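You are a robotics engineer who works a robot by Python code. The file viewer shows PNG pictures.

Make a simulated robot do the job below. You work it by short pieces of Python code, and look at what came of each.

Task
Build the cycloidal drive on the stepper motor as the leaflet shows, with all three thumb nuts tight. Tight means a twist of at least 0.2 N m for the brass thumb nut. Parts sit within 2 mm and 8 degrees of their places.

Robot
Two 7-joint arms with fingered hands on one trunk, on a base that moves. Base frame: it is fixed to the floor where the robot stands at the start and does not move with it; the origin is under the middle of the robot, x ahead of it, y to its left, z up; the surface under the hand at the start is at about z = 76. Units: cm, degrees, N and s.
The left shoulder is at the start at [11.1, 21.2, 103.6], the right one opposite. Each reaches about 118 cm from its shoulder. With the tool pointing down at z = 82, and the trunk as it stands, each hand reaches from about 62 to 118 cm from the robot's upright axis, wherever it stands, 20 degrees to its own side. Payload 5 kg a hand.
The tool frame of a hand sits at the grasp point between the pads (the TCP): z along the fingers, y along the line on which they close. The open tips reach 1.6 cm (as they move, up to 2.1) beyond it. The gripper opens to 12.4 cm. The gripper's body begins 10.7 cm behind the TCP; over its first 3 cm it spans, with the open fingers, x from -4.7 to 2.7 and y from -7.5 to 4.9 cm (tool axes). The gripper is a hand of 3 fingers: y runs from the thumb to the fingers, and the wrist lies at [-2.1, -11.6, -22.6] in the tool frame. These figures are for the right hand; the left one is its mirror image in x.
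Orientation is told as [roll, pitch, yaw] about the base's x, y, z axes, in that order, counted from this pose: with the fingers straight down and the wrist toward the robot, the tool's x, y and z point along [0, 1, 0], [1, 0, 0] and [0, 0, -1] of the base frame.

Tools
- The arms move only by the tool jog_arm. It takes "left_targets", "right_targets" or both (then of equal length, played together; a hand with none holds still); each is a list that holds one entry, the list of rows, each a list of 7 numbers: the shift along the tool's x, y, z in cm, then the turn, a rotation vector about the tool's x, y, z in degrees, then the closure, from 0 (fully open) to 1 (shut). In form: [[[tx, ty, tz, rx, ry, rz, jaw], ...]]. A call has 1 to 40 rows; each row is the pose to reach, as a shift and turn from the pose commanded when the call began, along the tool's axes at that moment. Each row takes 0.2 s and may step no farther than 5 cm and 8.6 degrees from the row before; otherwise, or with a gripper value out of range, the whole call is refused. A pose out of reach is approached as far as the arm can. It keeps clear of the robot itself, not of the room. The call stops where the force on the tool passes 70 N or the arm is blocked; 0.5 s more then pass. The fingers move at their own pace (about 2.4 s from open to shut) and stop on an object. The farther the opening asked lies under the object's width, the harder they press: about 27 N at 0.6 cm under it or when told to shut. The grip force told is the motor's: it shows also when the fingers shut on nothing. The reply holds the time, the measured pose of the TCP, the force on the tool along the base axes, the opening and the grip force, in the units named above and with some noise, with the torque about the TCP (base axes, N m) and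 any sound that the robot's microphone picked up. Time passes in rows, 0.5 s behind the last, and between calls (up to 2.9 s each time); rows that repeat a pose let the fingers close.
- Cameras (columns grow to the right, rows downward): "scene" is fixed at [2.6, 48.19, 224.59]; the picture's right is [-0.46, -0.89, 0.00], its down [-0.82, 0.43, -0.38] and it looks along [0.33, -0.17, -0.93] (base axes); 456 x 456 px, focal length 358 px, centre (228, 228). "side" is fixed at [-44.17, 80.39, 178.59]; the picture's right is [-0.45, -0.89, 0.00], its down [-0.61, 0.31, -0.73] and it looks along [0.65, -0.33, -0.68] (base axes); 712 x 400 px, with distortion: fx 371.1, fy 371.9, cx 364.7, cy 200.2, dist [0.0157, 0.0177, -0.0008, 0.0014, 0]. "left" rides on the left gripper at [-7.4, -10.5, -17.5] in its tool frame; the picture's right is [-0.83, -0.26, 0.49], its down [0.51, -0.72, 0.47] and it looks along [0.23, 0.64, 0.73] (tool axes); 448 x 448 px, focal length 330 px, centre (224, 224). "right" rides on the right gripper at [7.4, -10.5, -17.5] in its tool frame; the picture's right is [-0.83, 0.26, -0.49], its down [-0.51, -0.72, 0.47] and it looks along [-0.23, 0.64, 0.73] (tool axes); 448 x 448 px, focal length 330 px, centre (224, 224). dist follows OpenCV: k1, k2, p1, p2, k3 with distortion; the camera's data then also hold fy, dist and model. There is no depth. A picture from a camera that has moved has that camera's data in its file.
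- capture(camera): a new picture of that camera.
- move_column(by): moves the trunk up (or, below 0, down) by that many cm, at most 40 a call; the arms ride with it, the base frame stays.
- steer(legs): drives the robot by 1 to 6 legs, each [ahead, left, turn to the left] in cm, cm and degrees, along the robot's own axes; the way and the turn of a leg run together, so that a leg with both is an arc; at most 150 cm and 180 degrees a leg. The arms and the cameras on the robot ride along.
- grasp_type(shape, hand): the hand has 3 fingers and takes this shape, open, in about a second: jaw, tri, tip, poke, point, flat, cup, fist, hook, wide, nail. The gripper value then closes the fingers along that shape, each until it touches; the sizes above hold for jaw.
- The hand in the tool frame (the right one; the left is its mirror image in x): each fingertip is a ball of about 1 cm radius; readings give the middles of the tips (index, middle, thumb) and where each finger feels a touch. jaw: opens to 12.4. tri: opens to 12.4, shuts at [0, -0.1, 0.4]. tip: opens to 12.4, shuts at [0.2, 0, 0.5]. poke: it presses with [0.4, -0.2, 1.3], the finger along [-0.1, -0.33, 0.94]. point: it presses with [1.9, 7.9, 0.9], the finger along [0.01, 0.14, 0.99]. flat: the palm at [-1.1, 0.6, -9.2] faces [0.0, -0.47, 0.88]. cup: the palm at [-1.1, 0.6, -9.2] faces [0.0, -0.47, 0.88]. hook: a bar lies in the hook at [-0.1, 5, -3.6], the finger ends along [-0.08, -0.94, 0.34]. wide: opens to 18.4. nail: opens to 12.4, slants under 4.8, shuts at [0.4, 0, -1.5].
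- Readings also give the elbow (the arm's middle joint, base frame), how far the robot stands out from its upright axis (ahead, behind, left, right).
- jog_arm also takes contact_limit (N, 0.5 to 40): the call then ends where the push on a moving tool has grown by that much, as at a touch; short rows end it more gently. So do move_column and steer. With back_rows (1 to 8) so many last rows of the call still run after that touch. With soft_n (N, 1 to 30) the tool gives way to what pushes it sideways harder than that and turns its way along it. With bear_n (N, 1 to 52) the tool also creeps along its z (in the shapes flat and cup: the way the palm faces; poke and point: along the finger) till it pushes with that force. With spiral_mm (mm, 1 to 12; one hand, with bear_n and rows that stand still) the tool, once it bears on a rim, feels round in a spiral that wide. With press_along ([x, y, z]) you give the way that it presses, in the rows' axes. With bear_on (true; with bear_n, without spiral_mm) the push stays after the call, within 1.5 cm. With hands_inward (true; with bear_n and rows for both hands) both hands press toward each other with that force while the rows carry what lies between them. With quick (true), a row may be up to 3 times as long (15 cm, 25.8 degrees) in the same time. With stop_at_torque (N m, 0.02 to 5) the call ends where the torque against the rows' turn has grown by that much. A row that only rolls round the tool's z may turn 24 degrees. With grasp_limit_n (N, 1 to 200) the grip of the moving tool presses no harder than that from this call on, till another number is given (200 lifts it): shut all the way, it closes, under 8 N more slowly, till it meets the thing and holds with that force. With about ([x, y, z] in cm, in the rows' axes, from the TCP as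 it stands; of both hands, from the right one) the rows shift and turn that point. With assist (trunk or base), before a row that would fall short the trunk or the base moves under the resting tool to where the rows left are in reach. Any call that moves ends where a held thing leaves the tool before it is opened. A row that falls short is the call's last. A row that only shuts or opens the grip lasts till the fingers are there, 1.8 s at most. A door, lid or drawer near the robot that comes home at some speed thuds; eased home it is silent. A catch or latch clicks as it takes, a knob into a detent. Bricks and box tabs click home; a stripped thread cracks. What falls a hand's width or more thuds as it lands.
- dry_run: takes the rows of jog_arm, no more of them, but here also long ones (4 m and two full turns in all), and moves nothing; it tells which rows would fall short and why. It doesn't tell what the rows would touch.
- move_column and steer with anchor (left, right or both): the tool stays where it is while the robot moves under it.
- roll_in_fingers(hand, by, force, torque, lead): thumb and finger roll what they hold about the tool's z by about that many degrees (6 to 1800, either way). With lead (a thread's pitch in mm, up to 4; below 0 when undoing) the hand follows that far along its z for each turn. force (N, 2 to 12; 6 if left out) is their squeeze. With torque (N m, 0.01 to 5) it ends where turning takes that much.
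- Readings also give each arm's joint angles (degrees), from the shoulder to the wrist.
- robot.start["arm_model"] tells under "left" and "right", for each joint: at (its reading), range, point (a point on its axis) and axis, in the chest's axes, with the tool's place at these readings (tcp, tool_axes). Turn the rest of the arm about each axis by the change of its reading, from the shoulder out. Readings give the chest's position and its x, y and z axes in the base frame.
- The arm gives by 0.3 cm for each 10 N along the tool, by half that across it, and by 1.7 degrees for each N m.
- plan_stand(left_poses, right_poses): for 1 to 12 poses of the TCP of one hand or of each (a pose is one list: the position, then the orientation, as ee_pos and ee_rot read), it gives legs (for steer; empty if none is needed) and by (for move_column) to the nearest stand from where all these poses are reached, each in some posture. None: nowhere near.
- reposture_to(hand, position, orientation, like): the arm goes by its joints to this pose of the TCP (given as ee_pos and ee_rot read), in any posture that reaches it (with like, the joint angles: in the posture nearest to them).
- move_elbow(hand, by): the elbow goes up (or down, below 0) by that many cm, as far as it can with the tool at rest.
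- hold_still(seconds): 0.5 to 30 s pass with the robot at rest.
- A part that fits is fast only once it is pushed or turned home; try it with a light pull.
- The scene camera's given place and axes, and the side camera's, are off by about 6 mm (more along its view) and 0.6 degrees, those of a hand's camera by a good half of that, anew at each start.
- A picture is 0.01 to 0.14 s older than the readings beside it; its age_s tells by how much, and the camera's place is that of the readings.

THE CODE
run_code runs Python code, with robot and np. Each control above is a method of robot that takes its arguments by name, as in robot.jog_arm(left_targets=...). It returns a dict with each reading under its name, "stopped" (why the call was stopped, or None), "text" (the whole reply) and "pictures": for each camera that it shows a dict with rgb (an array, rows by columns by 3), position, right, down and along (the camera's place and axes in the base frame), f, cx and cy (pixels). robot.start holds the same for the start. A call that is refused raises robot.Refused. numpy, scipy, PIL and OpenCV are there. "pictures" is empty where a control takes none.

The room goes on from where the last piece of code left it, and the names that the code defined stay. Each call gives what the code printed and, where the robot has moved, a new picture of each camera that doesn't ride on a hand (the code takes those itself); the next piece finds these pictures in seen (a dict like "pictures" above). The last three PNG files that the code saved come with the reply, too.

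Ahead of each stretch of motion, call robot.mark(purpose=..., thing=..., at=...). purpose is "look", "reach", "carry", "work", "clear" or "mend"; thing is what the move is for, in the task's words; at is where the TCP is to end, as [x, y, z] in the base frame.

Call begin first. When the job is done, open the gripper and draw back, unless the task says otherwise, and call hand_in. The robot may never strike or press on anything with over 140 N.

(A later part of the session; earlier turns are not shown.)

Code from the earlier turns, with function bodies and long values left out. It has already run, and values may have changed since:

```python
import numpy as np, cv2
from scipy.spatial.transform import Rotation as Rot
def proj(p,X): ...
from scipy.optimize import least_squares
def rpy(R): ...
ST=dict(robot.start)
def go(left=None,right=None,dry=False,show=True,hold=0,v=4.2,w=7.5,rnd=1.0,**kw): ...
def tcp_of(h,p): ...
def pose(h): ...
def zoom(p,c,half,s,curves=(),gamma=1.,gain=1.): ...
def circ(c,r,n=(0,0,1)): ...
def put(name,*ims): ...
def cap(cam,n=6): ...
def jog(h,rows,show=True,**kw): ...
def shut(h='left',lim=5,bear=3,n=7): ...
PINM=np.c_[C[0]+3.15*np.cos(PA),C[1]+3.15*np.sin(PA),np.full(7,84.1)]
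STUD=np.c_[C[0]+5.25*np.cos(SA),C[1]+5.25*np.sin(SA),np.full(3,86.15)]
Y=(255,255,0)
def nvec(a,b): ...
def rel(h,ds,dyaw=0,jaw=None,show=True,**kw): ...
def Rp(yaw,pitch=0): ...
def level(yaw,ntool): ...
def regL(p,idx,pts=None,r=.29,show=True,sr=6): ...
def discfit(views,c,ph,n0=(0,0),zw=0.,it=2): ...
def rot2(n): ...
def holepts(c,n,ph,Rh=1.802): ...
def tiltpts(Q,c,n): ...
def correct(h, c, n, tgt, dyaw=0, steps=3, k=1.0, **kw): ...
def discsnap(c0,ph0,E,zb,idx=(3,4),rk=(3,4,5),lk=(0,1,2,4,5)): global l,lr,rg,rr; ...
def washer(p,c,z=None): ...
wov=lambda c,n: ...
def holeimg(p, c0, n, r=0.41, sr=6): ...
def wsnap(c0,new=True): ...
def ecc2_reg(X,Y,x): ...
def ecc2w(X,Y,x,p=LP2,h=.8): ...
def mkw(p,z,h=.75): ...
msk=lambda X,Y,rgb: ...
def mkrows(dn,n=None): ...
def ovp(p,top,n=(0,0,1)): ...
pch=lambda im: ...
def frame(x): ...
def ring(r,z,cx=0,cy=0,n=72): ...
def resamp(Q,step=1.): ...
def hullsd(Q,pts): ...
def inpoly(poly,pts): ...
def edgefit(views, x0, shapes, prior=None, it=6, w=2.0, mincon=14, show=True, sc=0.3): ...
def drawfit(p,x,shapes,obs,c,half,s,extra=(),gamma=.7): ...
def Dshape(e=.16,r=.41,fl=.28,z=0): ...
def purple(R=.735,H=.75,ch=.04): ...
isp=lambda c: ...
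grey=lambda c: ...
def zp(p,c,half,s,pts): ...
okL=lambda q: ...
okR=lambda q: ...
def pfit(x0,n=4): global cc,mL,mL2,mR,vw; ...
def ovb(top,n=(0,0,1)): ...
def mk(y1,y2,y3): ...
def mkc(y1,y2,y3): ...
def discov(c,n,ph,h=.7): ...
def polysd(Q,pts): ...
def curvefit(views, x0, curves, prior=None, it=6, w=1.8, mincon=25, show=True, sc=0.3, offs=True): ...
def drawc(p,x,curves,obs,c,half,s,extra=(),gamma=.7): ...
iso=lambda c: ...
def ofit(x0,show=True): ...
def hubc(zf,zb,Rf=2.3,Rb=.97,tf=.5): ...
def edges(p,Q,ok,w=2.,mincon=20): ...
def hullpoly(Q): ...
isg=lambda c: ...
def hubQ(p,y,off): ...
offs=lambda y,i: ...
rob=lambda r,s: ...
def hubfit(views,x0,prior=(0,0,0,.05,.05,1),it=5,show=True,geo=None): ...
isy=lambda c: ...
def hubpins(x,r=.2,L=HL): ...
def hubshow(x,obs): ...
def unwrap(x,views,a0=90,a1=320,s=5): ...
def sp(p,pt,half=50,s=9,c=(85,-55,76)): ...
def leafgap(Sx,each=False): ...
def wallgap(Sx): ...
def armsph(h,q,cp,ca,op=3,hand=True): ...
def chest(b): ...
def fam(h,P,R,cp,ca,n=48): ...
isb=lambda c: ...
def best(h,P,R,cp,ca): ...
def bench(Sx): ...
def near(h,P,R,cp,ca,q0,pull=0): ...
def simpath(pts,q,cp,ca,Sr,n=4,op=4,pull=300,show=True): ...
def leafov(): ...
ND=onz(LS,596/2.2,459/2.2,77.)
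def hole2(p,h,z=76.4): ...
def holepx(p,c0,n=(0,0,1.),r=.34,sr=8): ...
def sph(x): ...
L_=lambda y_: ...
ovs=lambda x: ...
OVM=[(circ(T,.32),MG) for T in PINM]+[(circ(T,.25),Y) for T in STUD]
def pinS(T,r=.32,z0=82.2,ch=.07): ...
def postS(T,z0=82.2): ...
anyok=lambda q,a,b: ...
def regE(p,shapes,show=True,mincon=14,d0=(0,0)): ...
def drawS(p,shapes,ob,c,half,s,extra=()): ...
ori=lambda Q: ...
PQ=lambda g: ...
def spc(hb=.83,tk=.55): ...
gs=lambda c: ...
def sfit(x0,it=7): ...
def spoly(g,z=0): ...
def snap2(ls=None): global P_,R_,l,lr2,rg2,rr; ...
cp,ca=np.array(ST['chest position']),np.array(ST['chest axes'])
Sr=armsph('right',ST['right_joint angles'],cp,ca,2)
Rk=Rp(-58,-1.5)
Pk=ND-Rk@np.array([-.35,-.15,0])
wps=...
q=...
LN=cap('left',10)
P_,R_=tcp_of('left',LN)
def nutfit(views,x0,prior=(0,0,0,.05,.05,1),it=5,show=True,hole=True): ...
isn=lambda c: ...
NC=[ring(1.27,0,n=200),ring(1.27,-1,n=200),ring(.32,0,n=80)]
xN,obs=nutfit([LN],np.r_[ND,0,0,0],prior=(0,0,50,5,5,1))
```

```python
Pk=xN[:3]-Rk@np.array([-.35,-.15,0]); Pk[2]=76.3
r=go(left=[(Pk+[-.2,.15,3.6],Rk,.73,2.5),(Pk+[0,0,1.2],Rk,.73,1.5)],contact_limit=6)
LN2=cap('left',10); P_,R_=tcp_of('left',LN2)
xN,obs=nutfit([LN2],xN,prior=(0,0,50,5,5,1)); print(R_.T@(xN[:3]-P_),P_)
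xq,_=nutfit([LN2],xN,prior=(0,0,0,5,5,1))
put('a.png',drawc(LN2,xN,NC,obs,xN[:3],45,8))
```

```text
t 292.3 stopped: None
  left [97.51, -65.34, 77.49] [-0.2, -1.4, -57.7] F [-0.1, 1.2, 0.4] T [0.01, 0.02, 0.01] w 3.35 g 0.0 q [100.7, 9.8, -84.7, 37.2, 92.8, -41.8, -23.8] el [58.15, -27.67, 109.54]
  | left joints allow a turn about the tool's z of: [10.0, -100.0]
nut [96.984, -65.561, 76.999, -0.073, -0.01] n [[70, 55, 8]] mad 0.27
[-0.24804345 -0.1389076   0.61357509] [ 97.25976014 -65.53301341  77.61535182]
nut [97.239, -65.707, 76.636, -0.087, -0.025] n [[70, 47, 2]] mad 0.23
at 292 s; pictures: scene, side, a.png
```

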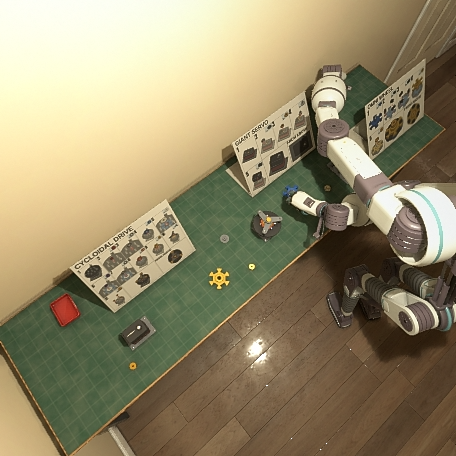

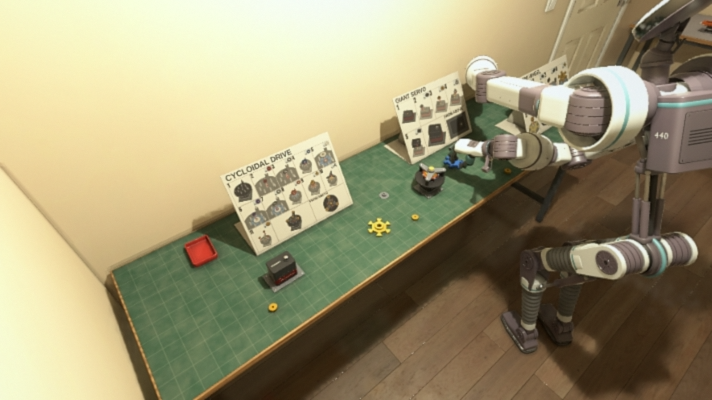

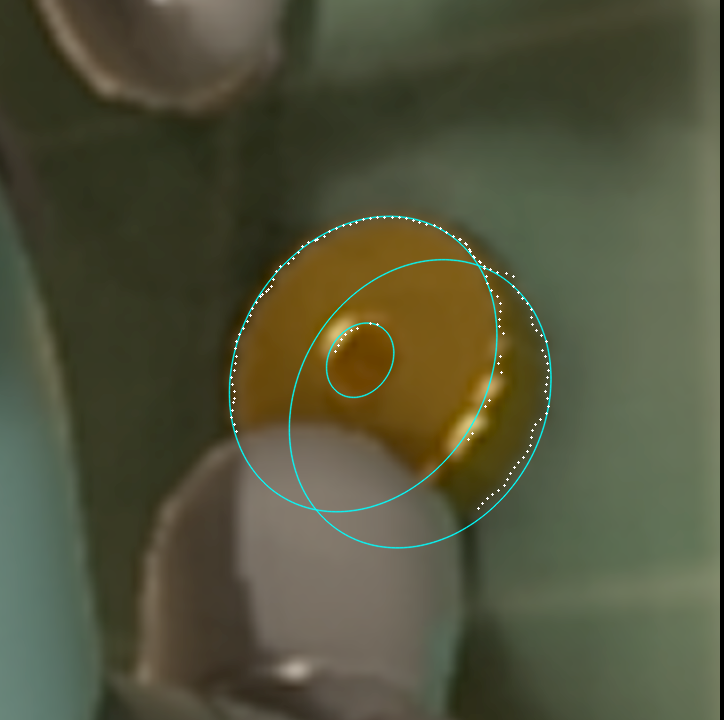

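```python
d=R_@np.array([.1,.02,0]); d[2]=0
r=rel('left',[d+[0,0,-.6],d+[0,0,-1.05],d+[0,0,-1.28]],contact_limit=5)
r=shut('left',6,0,6); print(ST['left_fingertips'])
LN3=cap('left',10); P_,R_=tcp_of('left',LN3)
t=[x for x in ST['left_touch'] if not isinstance(x,str) and x is not None]; print(t)
put('a.png',zoom(LN3,P_+R_@[-.35,-.2,-.5],45,8,[circ(P_+R_@[-.35,-.2,-.68],1.27)],gamma=.6))
```

```text
t 293.3 stopped: None
  left [97.36, -65.36, 76.29] [0.0, -1.6, -57.9] F [0.3, -0.3, 0.1] T [0.02, 0.0, -0.03] w 3.35 g 0.1 q [100.5, 8.9, -86.2, 35.2, 95.2, -40.6, -25.7] el [58.42, -28.43, 109.21]
  | left joints allow a turn about the tool's z of: [10.0, -90.0]
t 295.5 stopped: None
  left [97.49, -65.28, 76.32] [0.0, -1.6, -57.9] F [-0.9, 1.2, 2.2] T [-0.02, -0.01, -0.01] w 1.72 g 5.2 q [100.5, 9.0, -86.2, 35.3, 95.2, -40.7, -25.6] el [58.42, -28.43, 109.21]
  | left_mean force: [-0.19, 0.43, 0.96]
  | left_touch: [[-0.5, 0.99, -0.83], -, [-0.27, -1.55, -0.86]]
  | right_mean force: [0.01, -0.16, -0.06]
  | left joints allow a turn about the tool's z of: [10.0, -90.0]
[[-0.5, 1.58, -1.48], [1.22, -0.41, -6.57], [-0.31, -2.13, -1.65]]
[[-0.5, 0.99, -0.83], [-0.27, -1.55, -0.86]]
at 296 s; pictures: scene, side, a.png
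```

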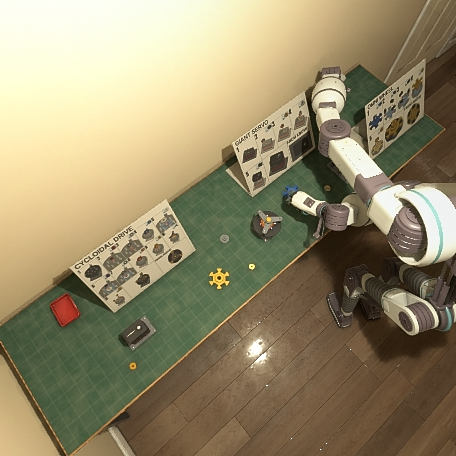

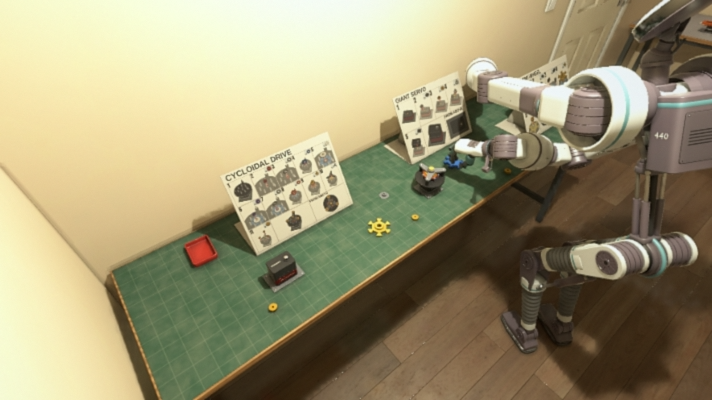

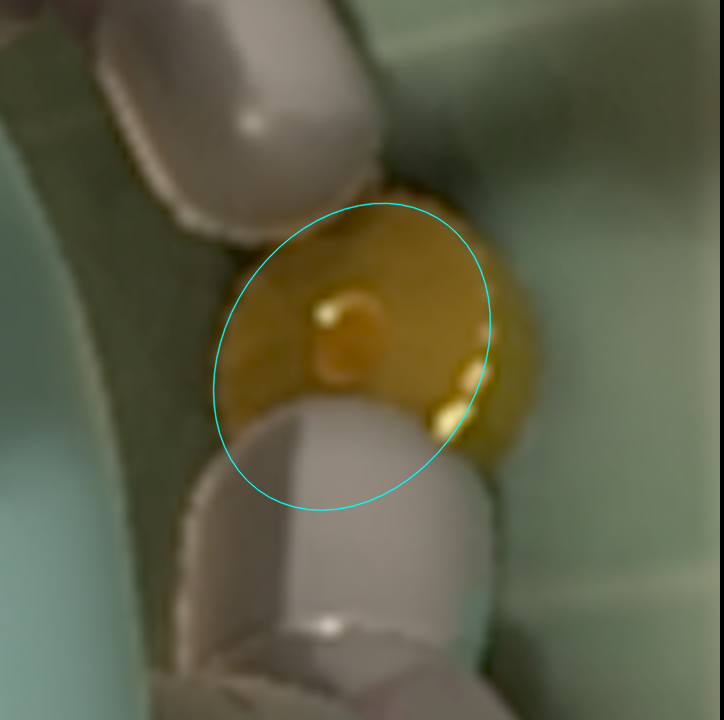

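```python
r=rel('left',[[0,0,.05],[0,0,.22]],jaw=.83)
r=shut('left',6,0,4); print(ST['left_fingertips'])
LN3=cap('left',10); P_,R_=tcp_of('left',LN3)
xN,obs=nutfit([LN3],np.r_[P_+R_@[-.35,-.2,-.68],0,0,0],prior=(0,0,50,5,5,1)); print(R_.T@(xN[:3]-P_),P_)
put('a.png',drawc(LN3,xN,NC,obs,xN[:3],45,8))
```

```text
t 296.4 stopped: None
  left [97.51, -65.34, 76.51] [0.0, -1.6, -57.9] F [-0.2, 0.0, 0.8] T [0.04, -0.02, -0.02] w 2.25 g 0.1 q [100.6, 9.2, -86.3, 35.7, 95.0, -40.7, -25.2] el [58.2, -28.56, 109.62]
  | left joints allow a turn about the tool's z of: [10.0, -90.0]
t 298.1 stopped: None
  left [97.52, -65.32, 76.52] [0.0, -1.6, -57.9] F [1.1, -0.2, 1.9] T [0.03, 0.02, 0.0] w 1.62 g 6.4 q [100.6, 9.2, -86.2, 35.8, 95.0, -40.7, -25.2] el [58.2, -28.56, 109.62]
  | left_mean force: [0.54, 0.1, 0.77]
  | left_touch: [[-0.42, 1.14, -0.55], -, [-0.27, -1.33, -0.62]]
  | right_mean force: [0.0, -0.22, 0.23]
  | left joints allow a turn about the tool's z of: [10.0, -90.0]
[[-0.56, 1.7, -1.43], [1.27, -0.51, -6.89], [-0.29, -2.07, -1.74]]
nut [96.955, -65.462, 77.125, -0.042, 0.004] n [[30, 67, 3]] mad 0.21
[-0.49823042 -0.14522166 -0.67976846] [ 97.46333074 -65.33398335  76.44897219]
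at 298 s; pictures: scene, side, a.png
```

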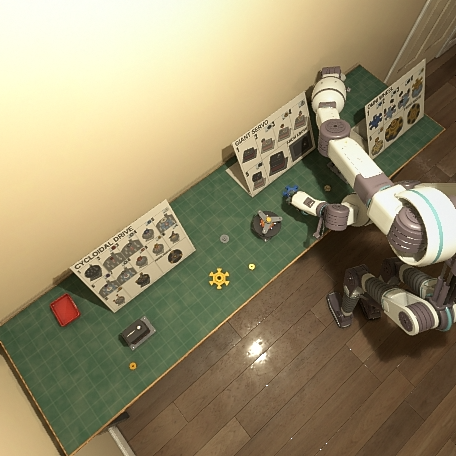

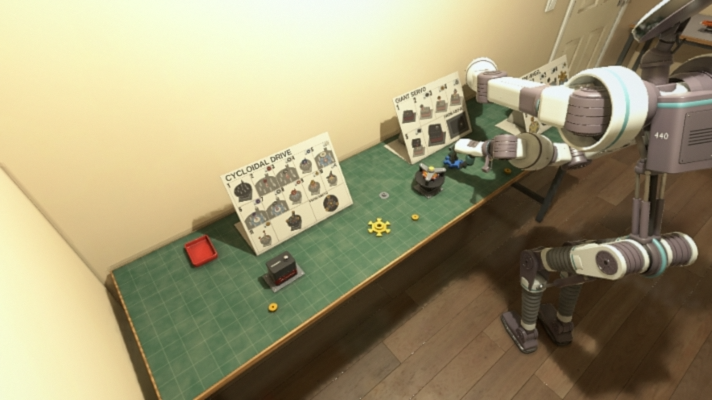

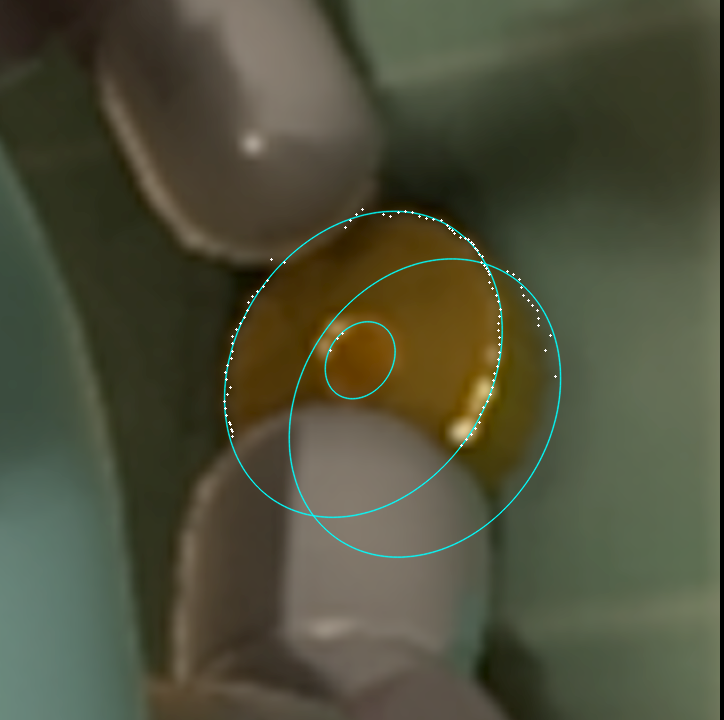

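```python
ctool=np.array([-.45,-.12,-.7]); ntool=R_.T@[0,0,1.]
T=STUD[0]; Rf=level(-77,ntool); Pf=np.array([T[0],T[1],87.8])-Rf@ctool; print(Pf)
L_=lambda y_:level(y_,ntool)
wps=[(P_+[0,0,1.2],R_,1,.8),(P_+[-.5,.3,4.5],R_,1,2.2),((95,-63.5,87),L_(-58),1,3.2),((88,-54.5,97),L_(-58),1),((73,-37,104),L_(-64),1),((61,-14,103),L_(-72),1),((55,3,97),L_(-77),1),((Pf[0],Pf[1],90.5),Rf,1,3),(Pf,Rf,1,1.3)]
cp,ca=np.array(ST['chest position']),np.array(ST['chest axes']); Sr=armsph('right',ST['right_joint angles'],cp,ca,2)
simpath([(P_,-58)]+[(w[0],rpy(w[1])[2]) for w in wps[1:]],np.array(ST['left_joint angles']),cp,ca,Sr,n=1,op=2)
r=go(left=wps,dry=True)
if 'every row' in r['text']:
    robot.mark(purpose='carry',thing='brass thumb nut',at=(Pf-[0,0,.8]).round(1).tolist())
    r=go(left=wps)
    l=cap('left',10); rr=cap('right',10); P_,R_=tcp_of('left',l); top=P_+R_@ctool
    put('a.png',zoom(l,top-[0,0,1.5],100,3.8,[circ(top,1.27)]+OVM,gamma=.7),zoom(rr,np.array([100,90.]),100,3.8,[circ(top,1.27)]+OVM,gamma=.7))
```

```text
[53.61259834  5.32207962 87.10300255]
[ 97. -65.  81.] -58 [103.  12. -86.  42.  92. -44. -19.] el [ 59. -26. 112.] leaf [ 4.6  7.3 15.8] right 7.4
[ 95. -64.  87.] -58 [107.  18. -87.  55.  88. -47. -10.] el [ 60. -21. 115.] leaf [ 5.6 10.5 16.8] right 7.8
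[ 88. -54.  97.] -58 [113.  35. -87.  81.  85. -53.   2.] el [ 58.  -7. 120.] leaf [12.7 11.6 19.3] right 9.1
[ 73. -37. 104.] -64 [113.  62. -80. 112.  90. -59.  -0.] el [ 47.  12. 122.] leaf [11.  12.9 22. ] right 10.9
[ 61. -14. 103.] -72 [119.  94. -88. 123. 111. -61. -34.] el [ 25.  25. 123.] leaf [16.8 33.8 41.7] right 11.8
[55.  3. 97.] -77 [118. 109. -95. 115. 121. -67. -65.] el [ 12.  27. 123.] leaf [16.2 51.3 57.9] right 8.9
[54.  5. 90.] -77 [ 119.  111. -104.  113.  120.  -63.  -72.] el [ 11.  27. 122.] leaf [14.1 54.  60.1] right 8.1
[54.  5. 87.] -77 [ 114.  109. -105.  112.  122.  -58.  -75.] el [ 12.  27. 123.] leaf [12.6 54.1 60. ] right 6.9
rows 33 every row is in reach
left fingertips at the last pose, as now bent (base frame): [[53.8, 3.8, 88.5], [55.1, 6.5, 93.9], [53.2, 7.6, 88.7]]
t 305.0 stopped: None
  left [53.8, 5.4, 87.17] [-0.2, -1.4, -77.1] F [0.6, 1.0, -0.4] T [0.0, 0.01, 0.0] w 1.56 g 5.9 q [112.6, 108.9, -103.5, 111.4, 124.4, -57.7, -77.4] el [12.47, 26.66, 123.41]
  | left_touch: [[-0.27, 0.99, -0.57], -, [-0.3, -1.34, -0.63]]
  | left joints allow a turn about the tool's z of: [130.0, -50.0]
at 305 s; pictures: scene, side, a.png
```

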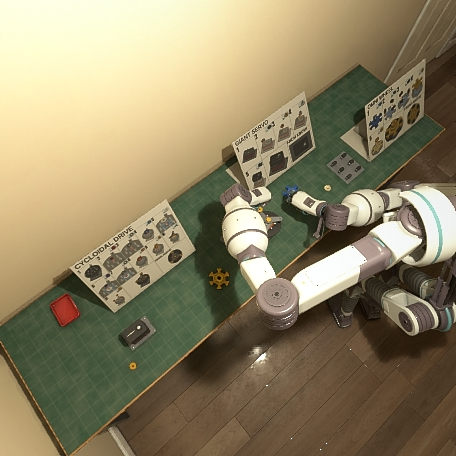

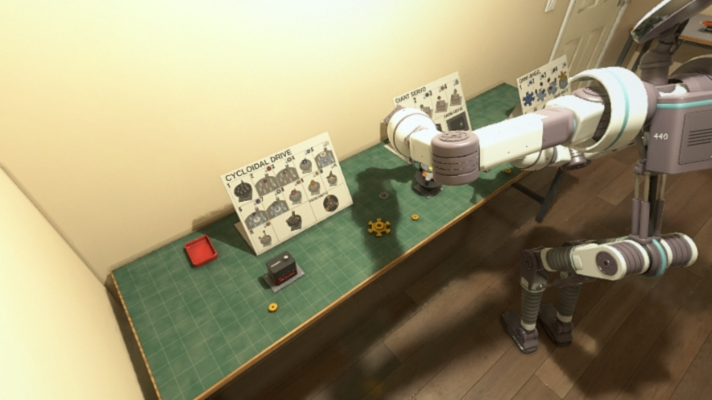

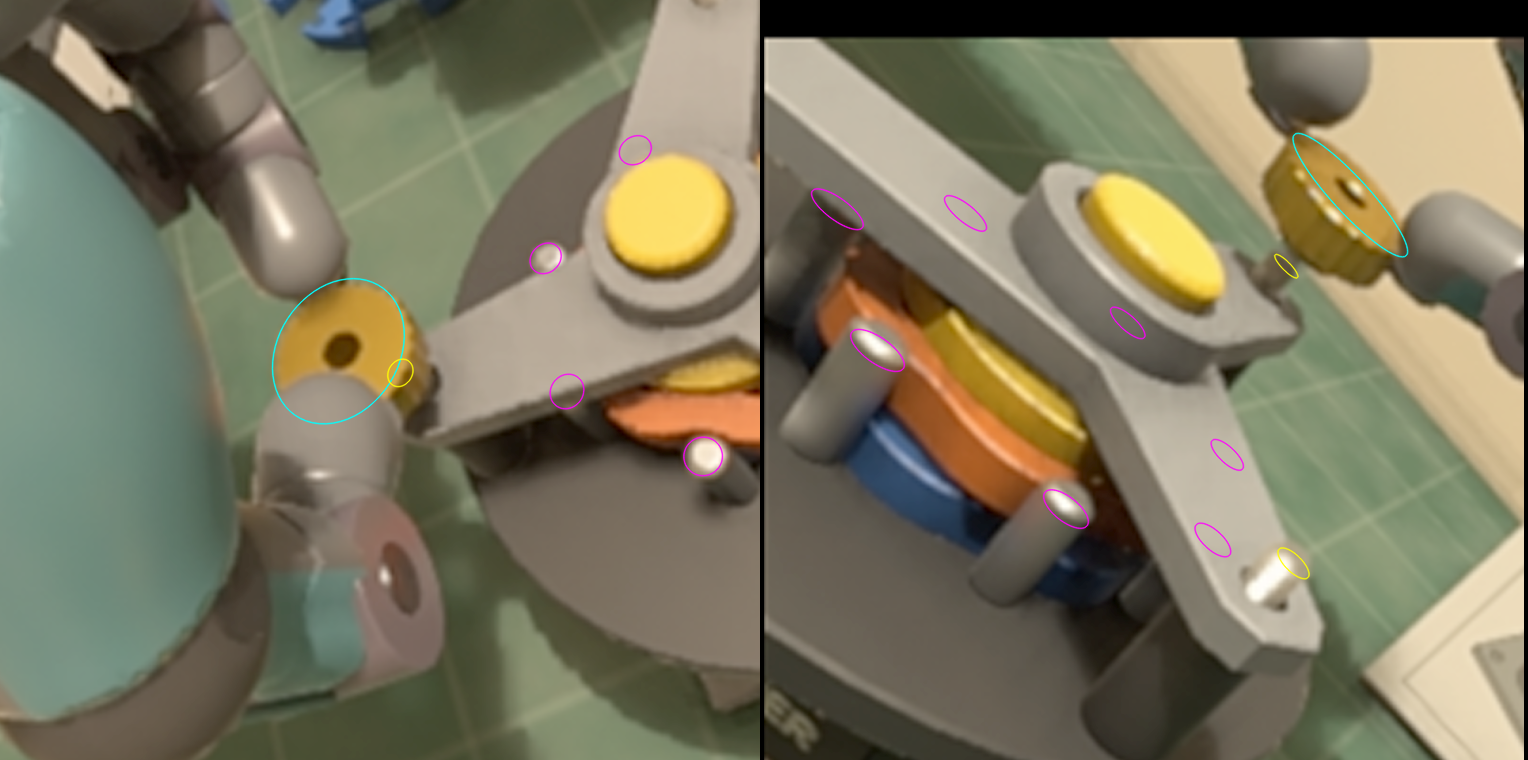

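```python
RS0=[pinS(PINM[i]) for i in(3,4)]+[postS(STUD[2]),pinS(STUD[2],.28,85.5,.05)]
rg2,_=regE(rr,RS0,d0=(0,-2)); lr2=regL(l,(1,6))
print(proj(rg2,STUD[0]))
xN,obs=nutfit([lr2,rg2],np.r_[top-[0,0,.1],0,0,0],it=6,prior=(0,0,0,.02,.02,1))
def studov(T): return [(circ(T,.27),Y),(circ([T[0],T[1],85.5],.29),Y)]
put('a.png',*[drawc(p,xN,NC,obs,xN[:3]-[0,0,1.1],36,10.5,studov(STUD[0])) for p in(lr2,rg2)])
```

```text
shift [ 0.24 -2.69  0.51] n [74, 70, 113, 40] mad 0.27
left shifts [[1.34, -0.23], [1.95, 0.47]]
[137.72527016  57.37613662]
nut [53.595, 5.421, 87.631, -7.003, -1.863] n [[73, 37, 26], [97, 48, 27]] mad 0.31
at 305 s; pictures: a.png
```

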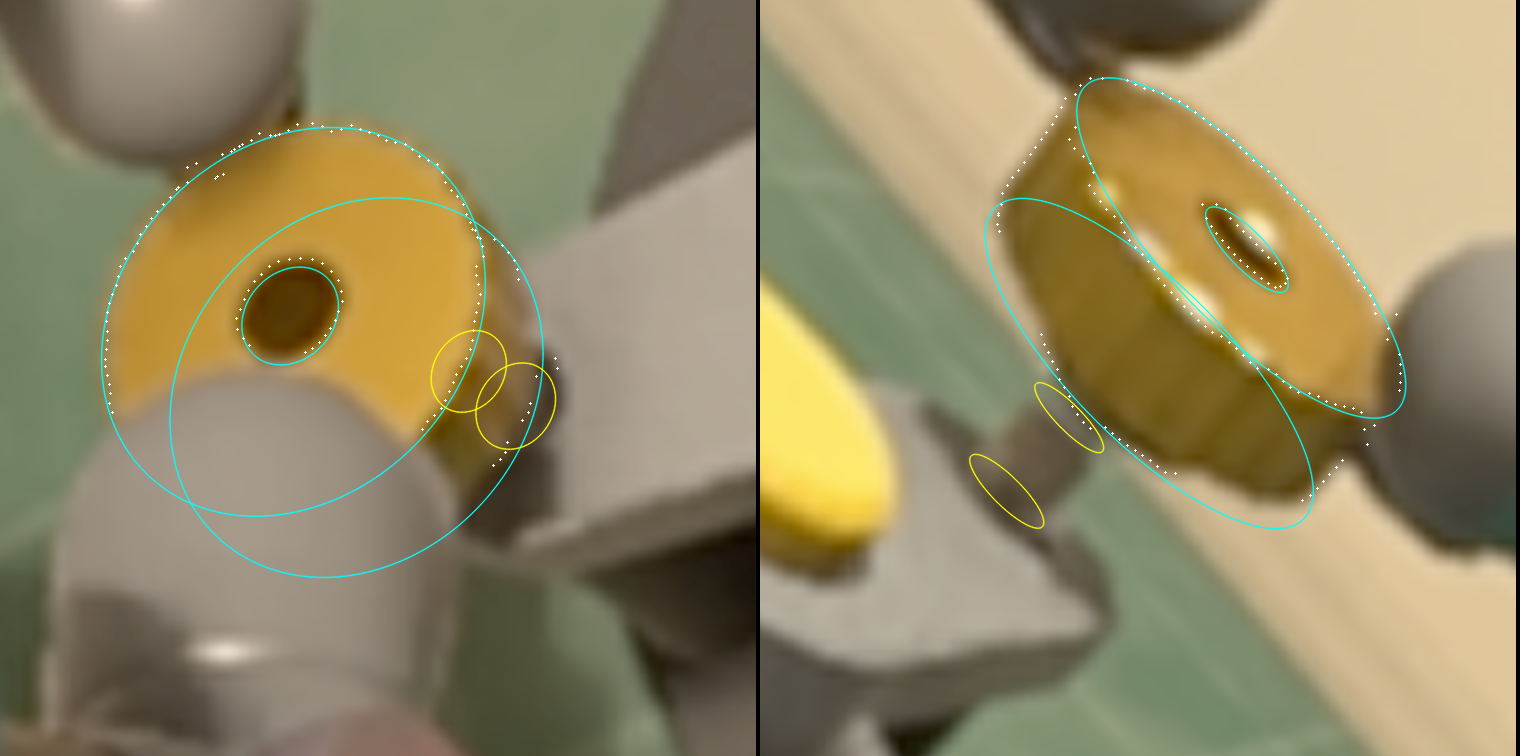

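```python
NH=.85
def nutfit(views,x0,prior=(0,0,0,.02,.02,1),it=5,show=True,hole=True):
    x=np.array(x0,float); x0=x.copy(); prior=np.array(prior)
    SH=[np.vstack([ring(1.23,0),ring(1.28,-.05),ring(1.28,-NH+.05),ring(1.23,-NH)]),ring(1.25,-.02),ring(.34,0)]
    OK=[lambda q,a,b:isn(a)&~isn(b),lambda q,a,b:isn(a)&isn(b)&(a[:,0]>b[:,0]+25),lambda q,a,b:hole&isn(b)&isn(a)&(b[:,0]>a[:,0]+40)&(b[:,2]<90)]
    QQ=lambda p,y:[hullpoly(proj(p,y[:3]+S_@frame(y).T)) for S_ in SH]
    for k in range(it):
        ob=[[edges(p,Q,ok,(3.5 if k<2 else 1.8) if j<2 else 1.8,15) for j,(Q,ok) in enumerate(zip(QQ(p,x),OK))] for p in views]
        f=lambda y:np.r_[rob(np.concatenate([polysd(Q,pts) for p,o in zip(views,ob) for Q,pts in zip(QQ(p,y),o) if len(pts)]),.4),(y-x0)*prior]
        s_=least_squares(f,x,jac=lambda y:np.stack([(f(y+d)-f(y-d))/(2*d.sum()) for d in np.diag([.01]*3+[.2]*3)],1),max_nfev=10); x=s_.x
    if show: print('nut',x[:5].round(3).tolist(),'n',[[len(a) for a in o] for o in ob],'mad',np.median(abs(s_.fun)).round(2))
    return x,[(p,0,np.vstack(o)) for p,o in zip(views,ob)]
isn=lambda c:(c[:,2]<.5*c[:,1])&(c[:,0]>1.02*c[:,1])
for NH in(.8,.9,1.0,.85):
    xq,obs=nutfit([lr2,rg2],xN,it=4)
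xN=xq; NC=[ring(1.26,0,n=200),ring(1.26,-NH,n=200),ring(.34,0,n=80)]
put('a.png',*[drawc(p,xN,NC,obs,xN[:3]-[0,0,1.1],36,10.5,studov(STUD[0])) for p in(lr2,rg2)])
put('b.png',zoom(rg2,xN[:3]-[0,0,1.1],30,14,gamma=.6))
```

```text
nut [53.586, 5.418, 87.637, -7.538, -2.111] n [[75, 32, 27], [97, 40, 29]] mad 0.33
nut [53.587, 5.421, 87.646, -7.378, -1.739] n [[80, 28, 27], [116, 44, 29]] mad 0.29
nut [53.598, 5.41, 87.645, -7.185, -2.038] n [[79, 27, 27], [98, 44, 29]] mad 0.29
nut [53.582, 5.421, 87.639, -7.715, -1.82] n [[80, 31, 27], [103, 42, 29]] mad 0.3
at 305 s; pictures: a.png, b.png
```

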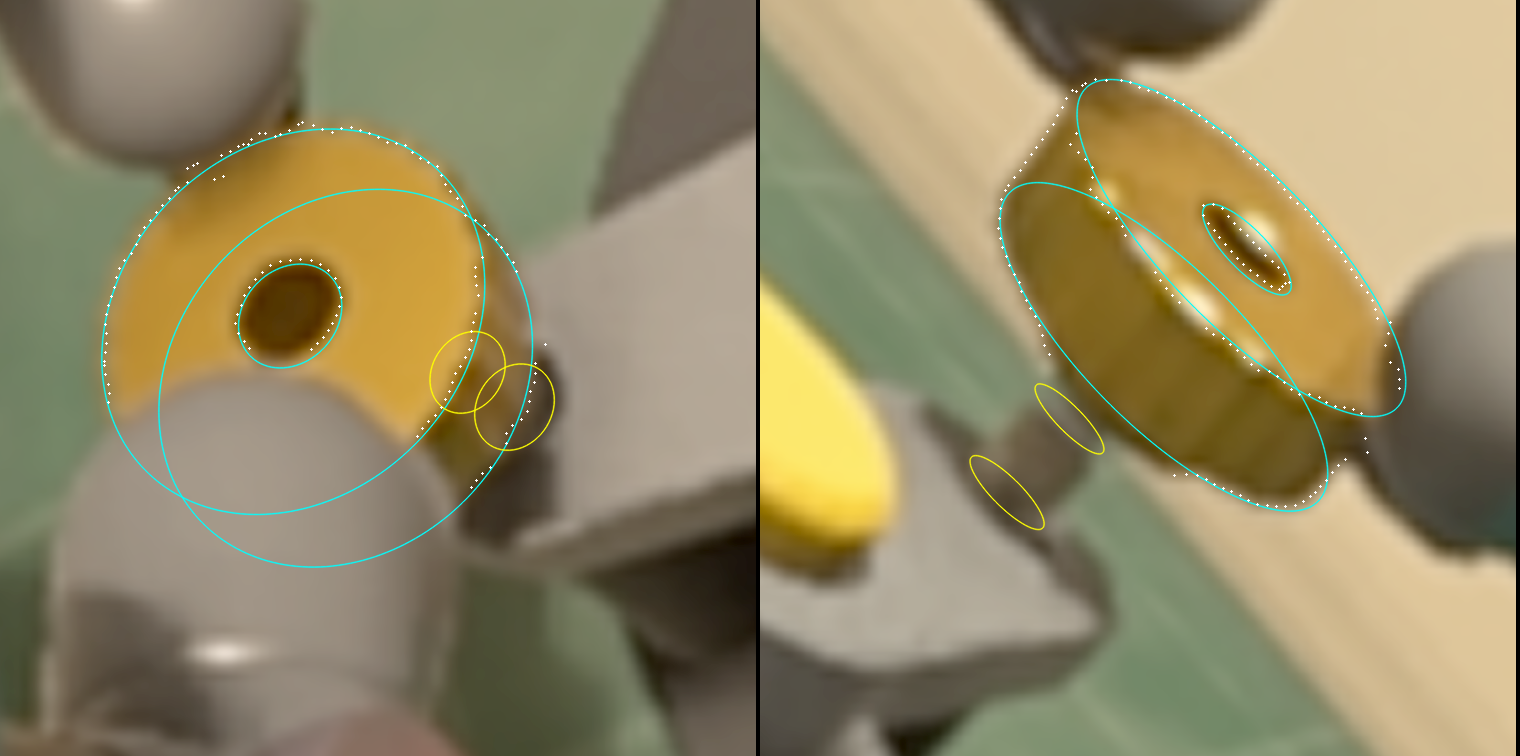

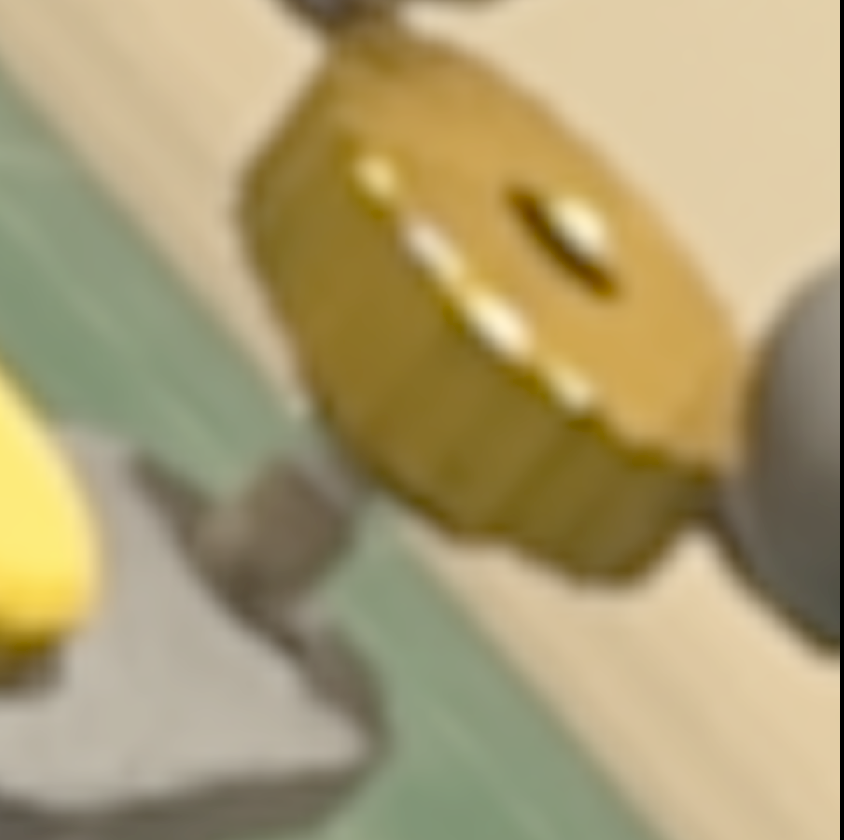

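```python
def snap3(idx):
    global l,rr,lr2,rg2,P_,R_
    l=cap('left',8); rr=cap('right',8); P_,R_=tcp_of('left',l)
    rg2,_=regE(rr,RS0,d0=(0,-2)); lr2=regL(l,idx)
def nutnow(T,z,idx,n0=(0,0)):
    snap3(idx); x,obs=nutfit([lr2,rg2],np.r_[T[0],T[1],z,n0,0],it=6)
    print('bottom off',(x[:3]-nvec(x[3],x[4])*1.2-T).round(3),'in tool',(R_.T@(x[:3]-P_)).round(2))
    put('a.png',*[drawc(p,x,NC,obs,x[:3]-[0,0,.9],36,10.5,studov(T)) for p in(lr2,rg2)]); return x
r=correct('left',xN[:3],nvec(xN[3],xN[4]),[T[0],T[1],87.55],steps=4)
xN=nutnow(STUD[0],87.55,(1,6))
```

```text
t 306.2 stopped: None
  left [53.48, 5.36, 86.96] [-8.0, -1.6, -77.1] F [-0.1, -0.2, -0.8] T [0.0, -0.05, 0.03] w 1.55 g 6.2 q [111.4, 105.9, -103.1, 107.7, 127.8, -63.4, -75.2] el [14.91, 26.44, 123.23]
  | left_touch: [[-0.25, 0.98, -0.58], -, [-0.32, -1.45, -0.6]]
  | left joints allow a turn about the tool's z of: [130.0, -200.0]
shift [ 0.2  -2.67  0.48] n [77, 73, 112, 42] mad 0.29
left shifts [[0.68, -0.82], [1.39, 0.19]]
nut [53.187, 5.333, 87.48, -0.422, -0.217] n [[85, 27, 27], [91, 23, 18]] mad 0.2
bottom off [ 0.052 -0.018  0.13 ] in tool [-0.35 -0.11 -0.52]
at 306 s; pictures: scene, side, a.png
```

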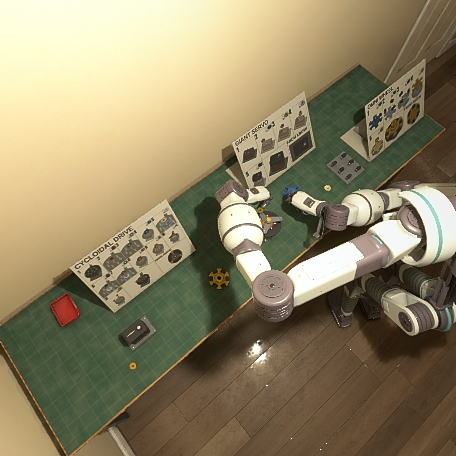

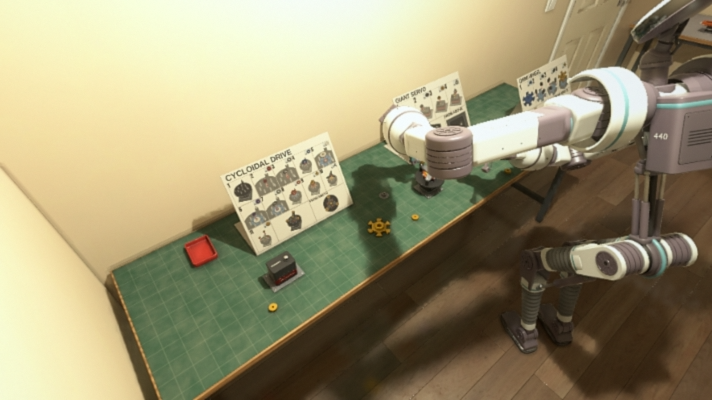

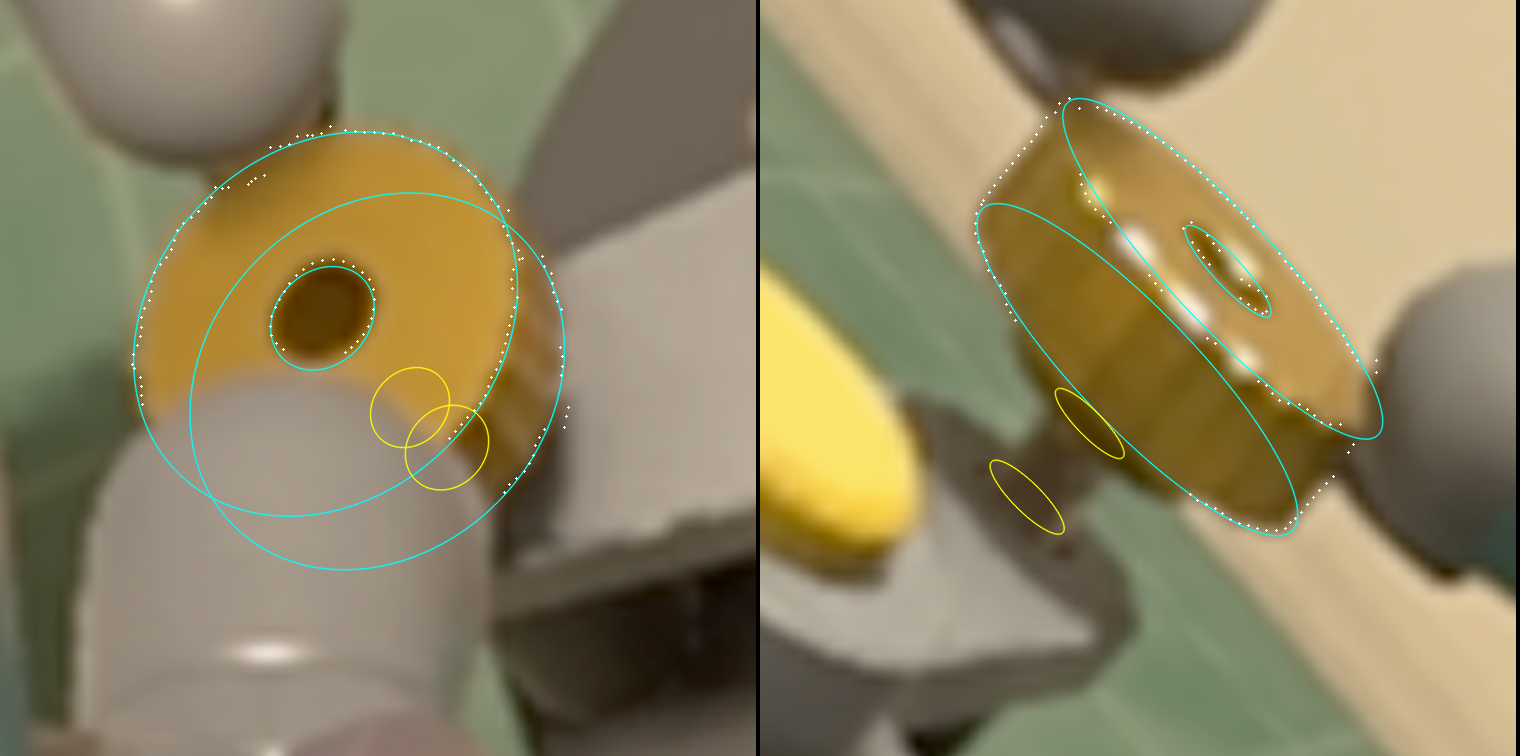

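```python
r=rel('left',[[-.05,.025,-.03],[-.05,.025,-.14],[-.05,.025,-.26],[-.05,.025,-.38],[-.05,.025,-.38]],contact_limit=2.2)
xN=nutnow(STUD[0],87.15,(1,6))
```

```text
t 307.8 stopped: stopped in row 5 (left hand): the force on the tool changed by as much as was asked; the commanded pose now lies on the row's line, as far along as the tool got
  left [53.49, 5.43, 86.5] [-8.1, -1.5, -77.0] F [0.3, -0.2, 0.3] T [0.03, -0.01, 0.03] w 1.51 g 6.3 q [111.2, 105.7, -103.3, 107.4, 127.9, -63.2, -75.4] el [14.99, 26.76, 123.19]
  | left_touch: [[-0.39, 1.04, -0.5], -, [-0.19, -1.3, -0.69]]
  | left joints allow a turn about the tool's z of: [130.0, -200.0]
  | stopped in row 5 (left hand): the force on the tool changed by as much as was asked; the commanded pose now lies on the row's line, as far along as the tool got
shift [ 0.12 -2.65  0.44] n [78, 73, 114, 43] mad 0.3
left shifts [[1.2, 1.28], [1.71, 2.22]]
nut [53.241, 5.346, 87.099, 0.271, -0.38] n [[83, 33, 25], [89, 27, 15]] mad 0.22
bottom off [ 0.092 -0.001 -0.251] in tool [-0.33  0.05 -0.45]
at 308 s; pictures: scene, side, a.png
```

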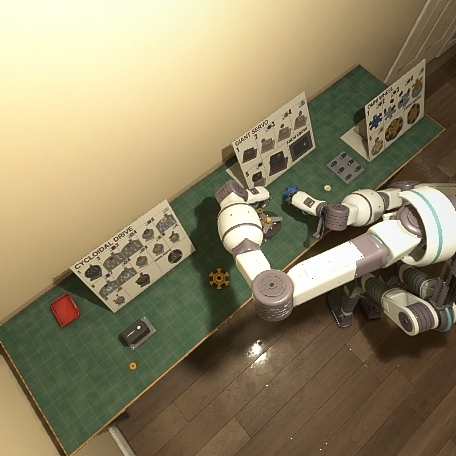

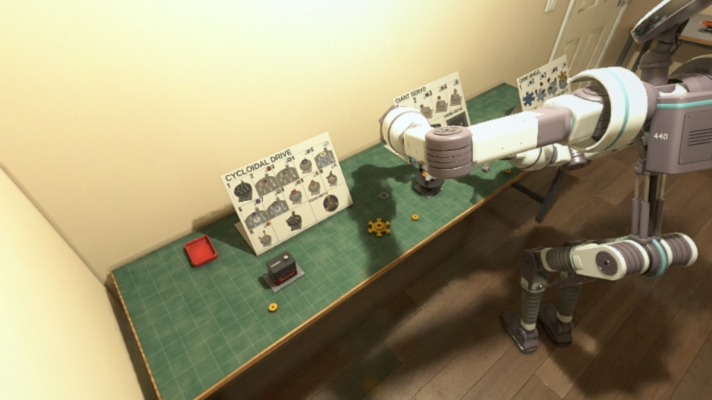

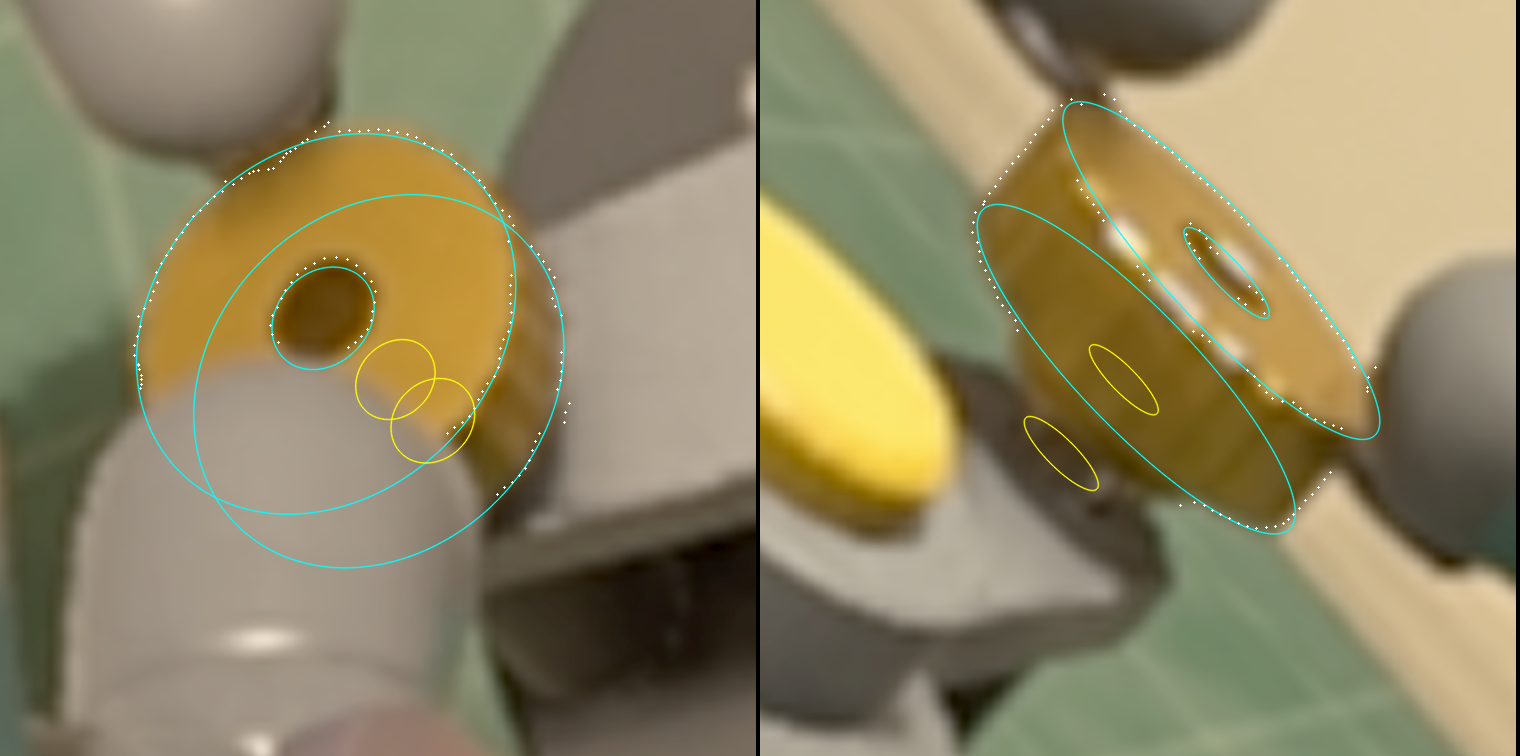

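```python
robot.mark(purpose='work',thing='brass thumb nut',at=[53.5,5.35,86.2])
Pn,Rn=pose('left'); c=xN[:3]; rv=Rot.from_matrix(Rp(-77,-1.5)@Rn.T).as_rotvec(); rows=[[0,0,0,0,0,0,.83]]
for s in(.3,.7,1):
    Ps=c+np.array([-.03,0,0])*s+Rot.from_rotvec(rv*s).as_matrix()@(Pn-c); rows.append(np.r_[Rn.T@(Ps-Pn),np.degrees(Rn.T@rv*s),.83])
r=jog('left',rows)
xN=nutnow(STUD[0],87.05,(1,6)); print(ST['left_fingertips'])
```

```text
t 309.5 stopped: None
  left [53.45, 5.48, 86.55] [-0.2, -1.4, -77.2] F [0.0, 0.3, 0.8] T [-0.01, 0.0, -0.01] w 2.14 g 0.1 q [111.4, 109.2, -103.3, 111.8, 124.6, -57.0, -78.1] el [11.98, 26.74, 123.46]
  | left joints allow a turn about the tool's z of: [130.0, -50.0]
shift [ 0.17 -2.72  0.43] n [72, 63, 118, 43] mad 0.29
left shifts [[1.45, -2.55], [2.08, -1.5]]
nut [53.234, 5.336, 87.099, -0.17, -0.063] n [[90, 26, 27], [97, 31, 14]] mad 0.25
bottom off [ 0.094 -0.018 -0.251] in tool [-0.08 -0.03 -0.33]
[[-0.48, 2.02, -1.43], [1.33, -0.36, -5.76], [-0.21, -2.17, -1.74]]
at 310 s; pictures: scene, side, a.png
```

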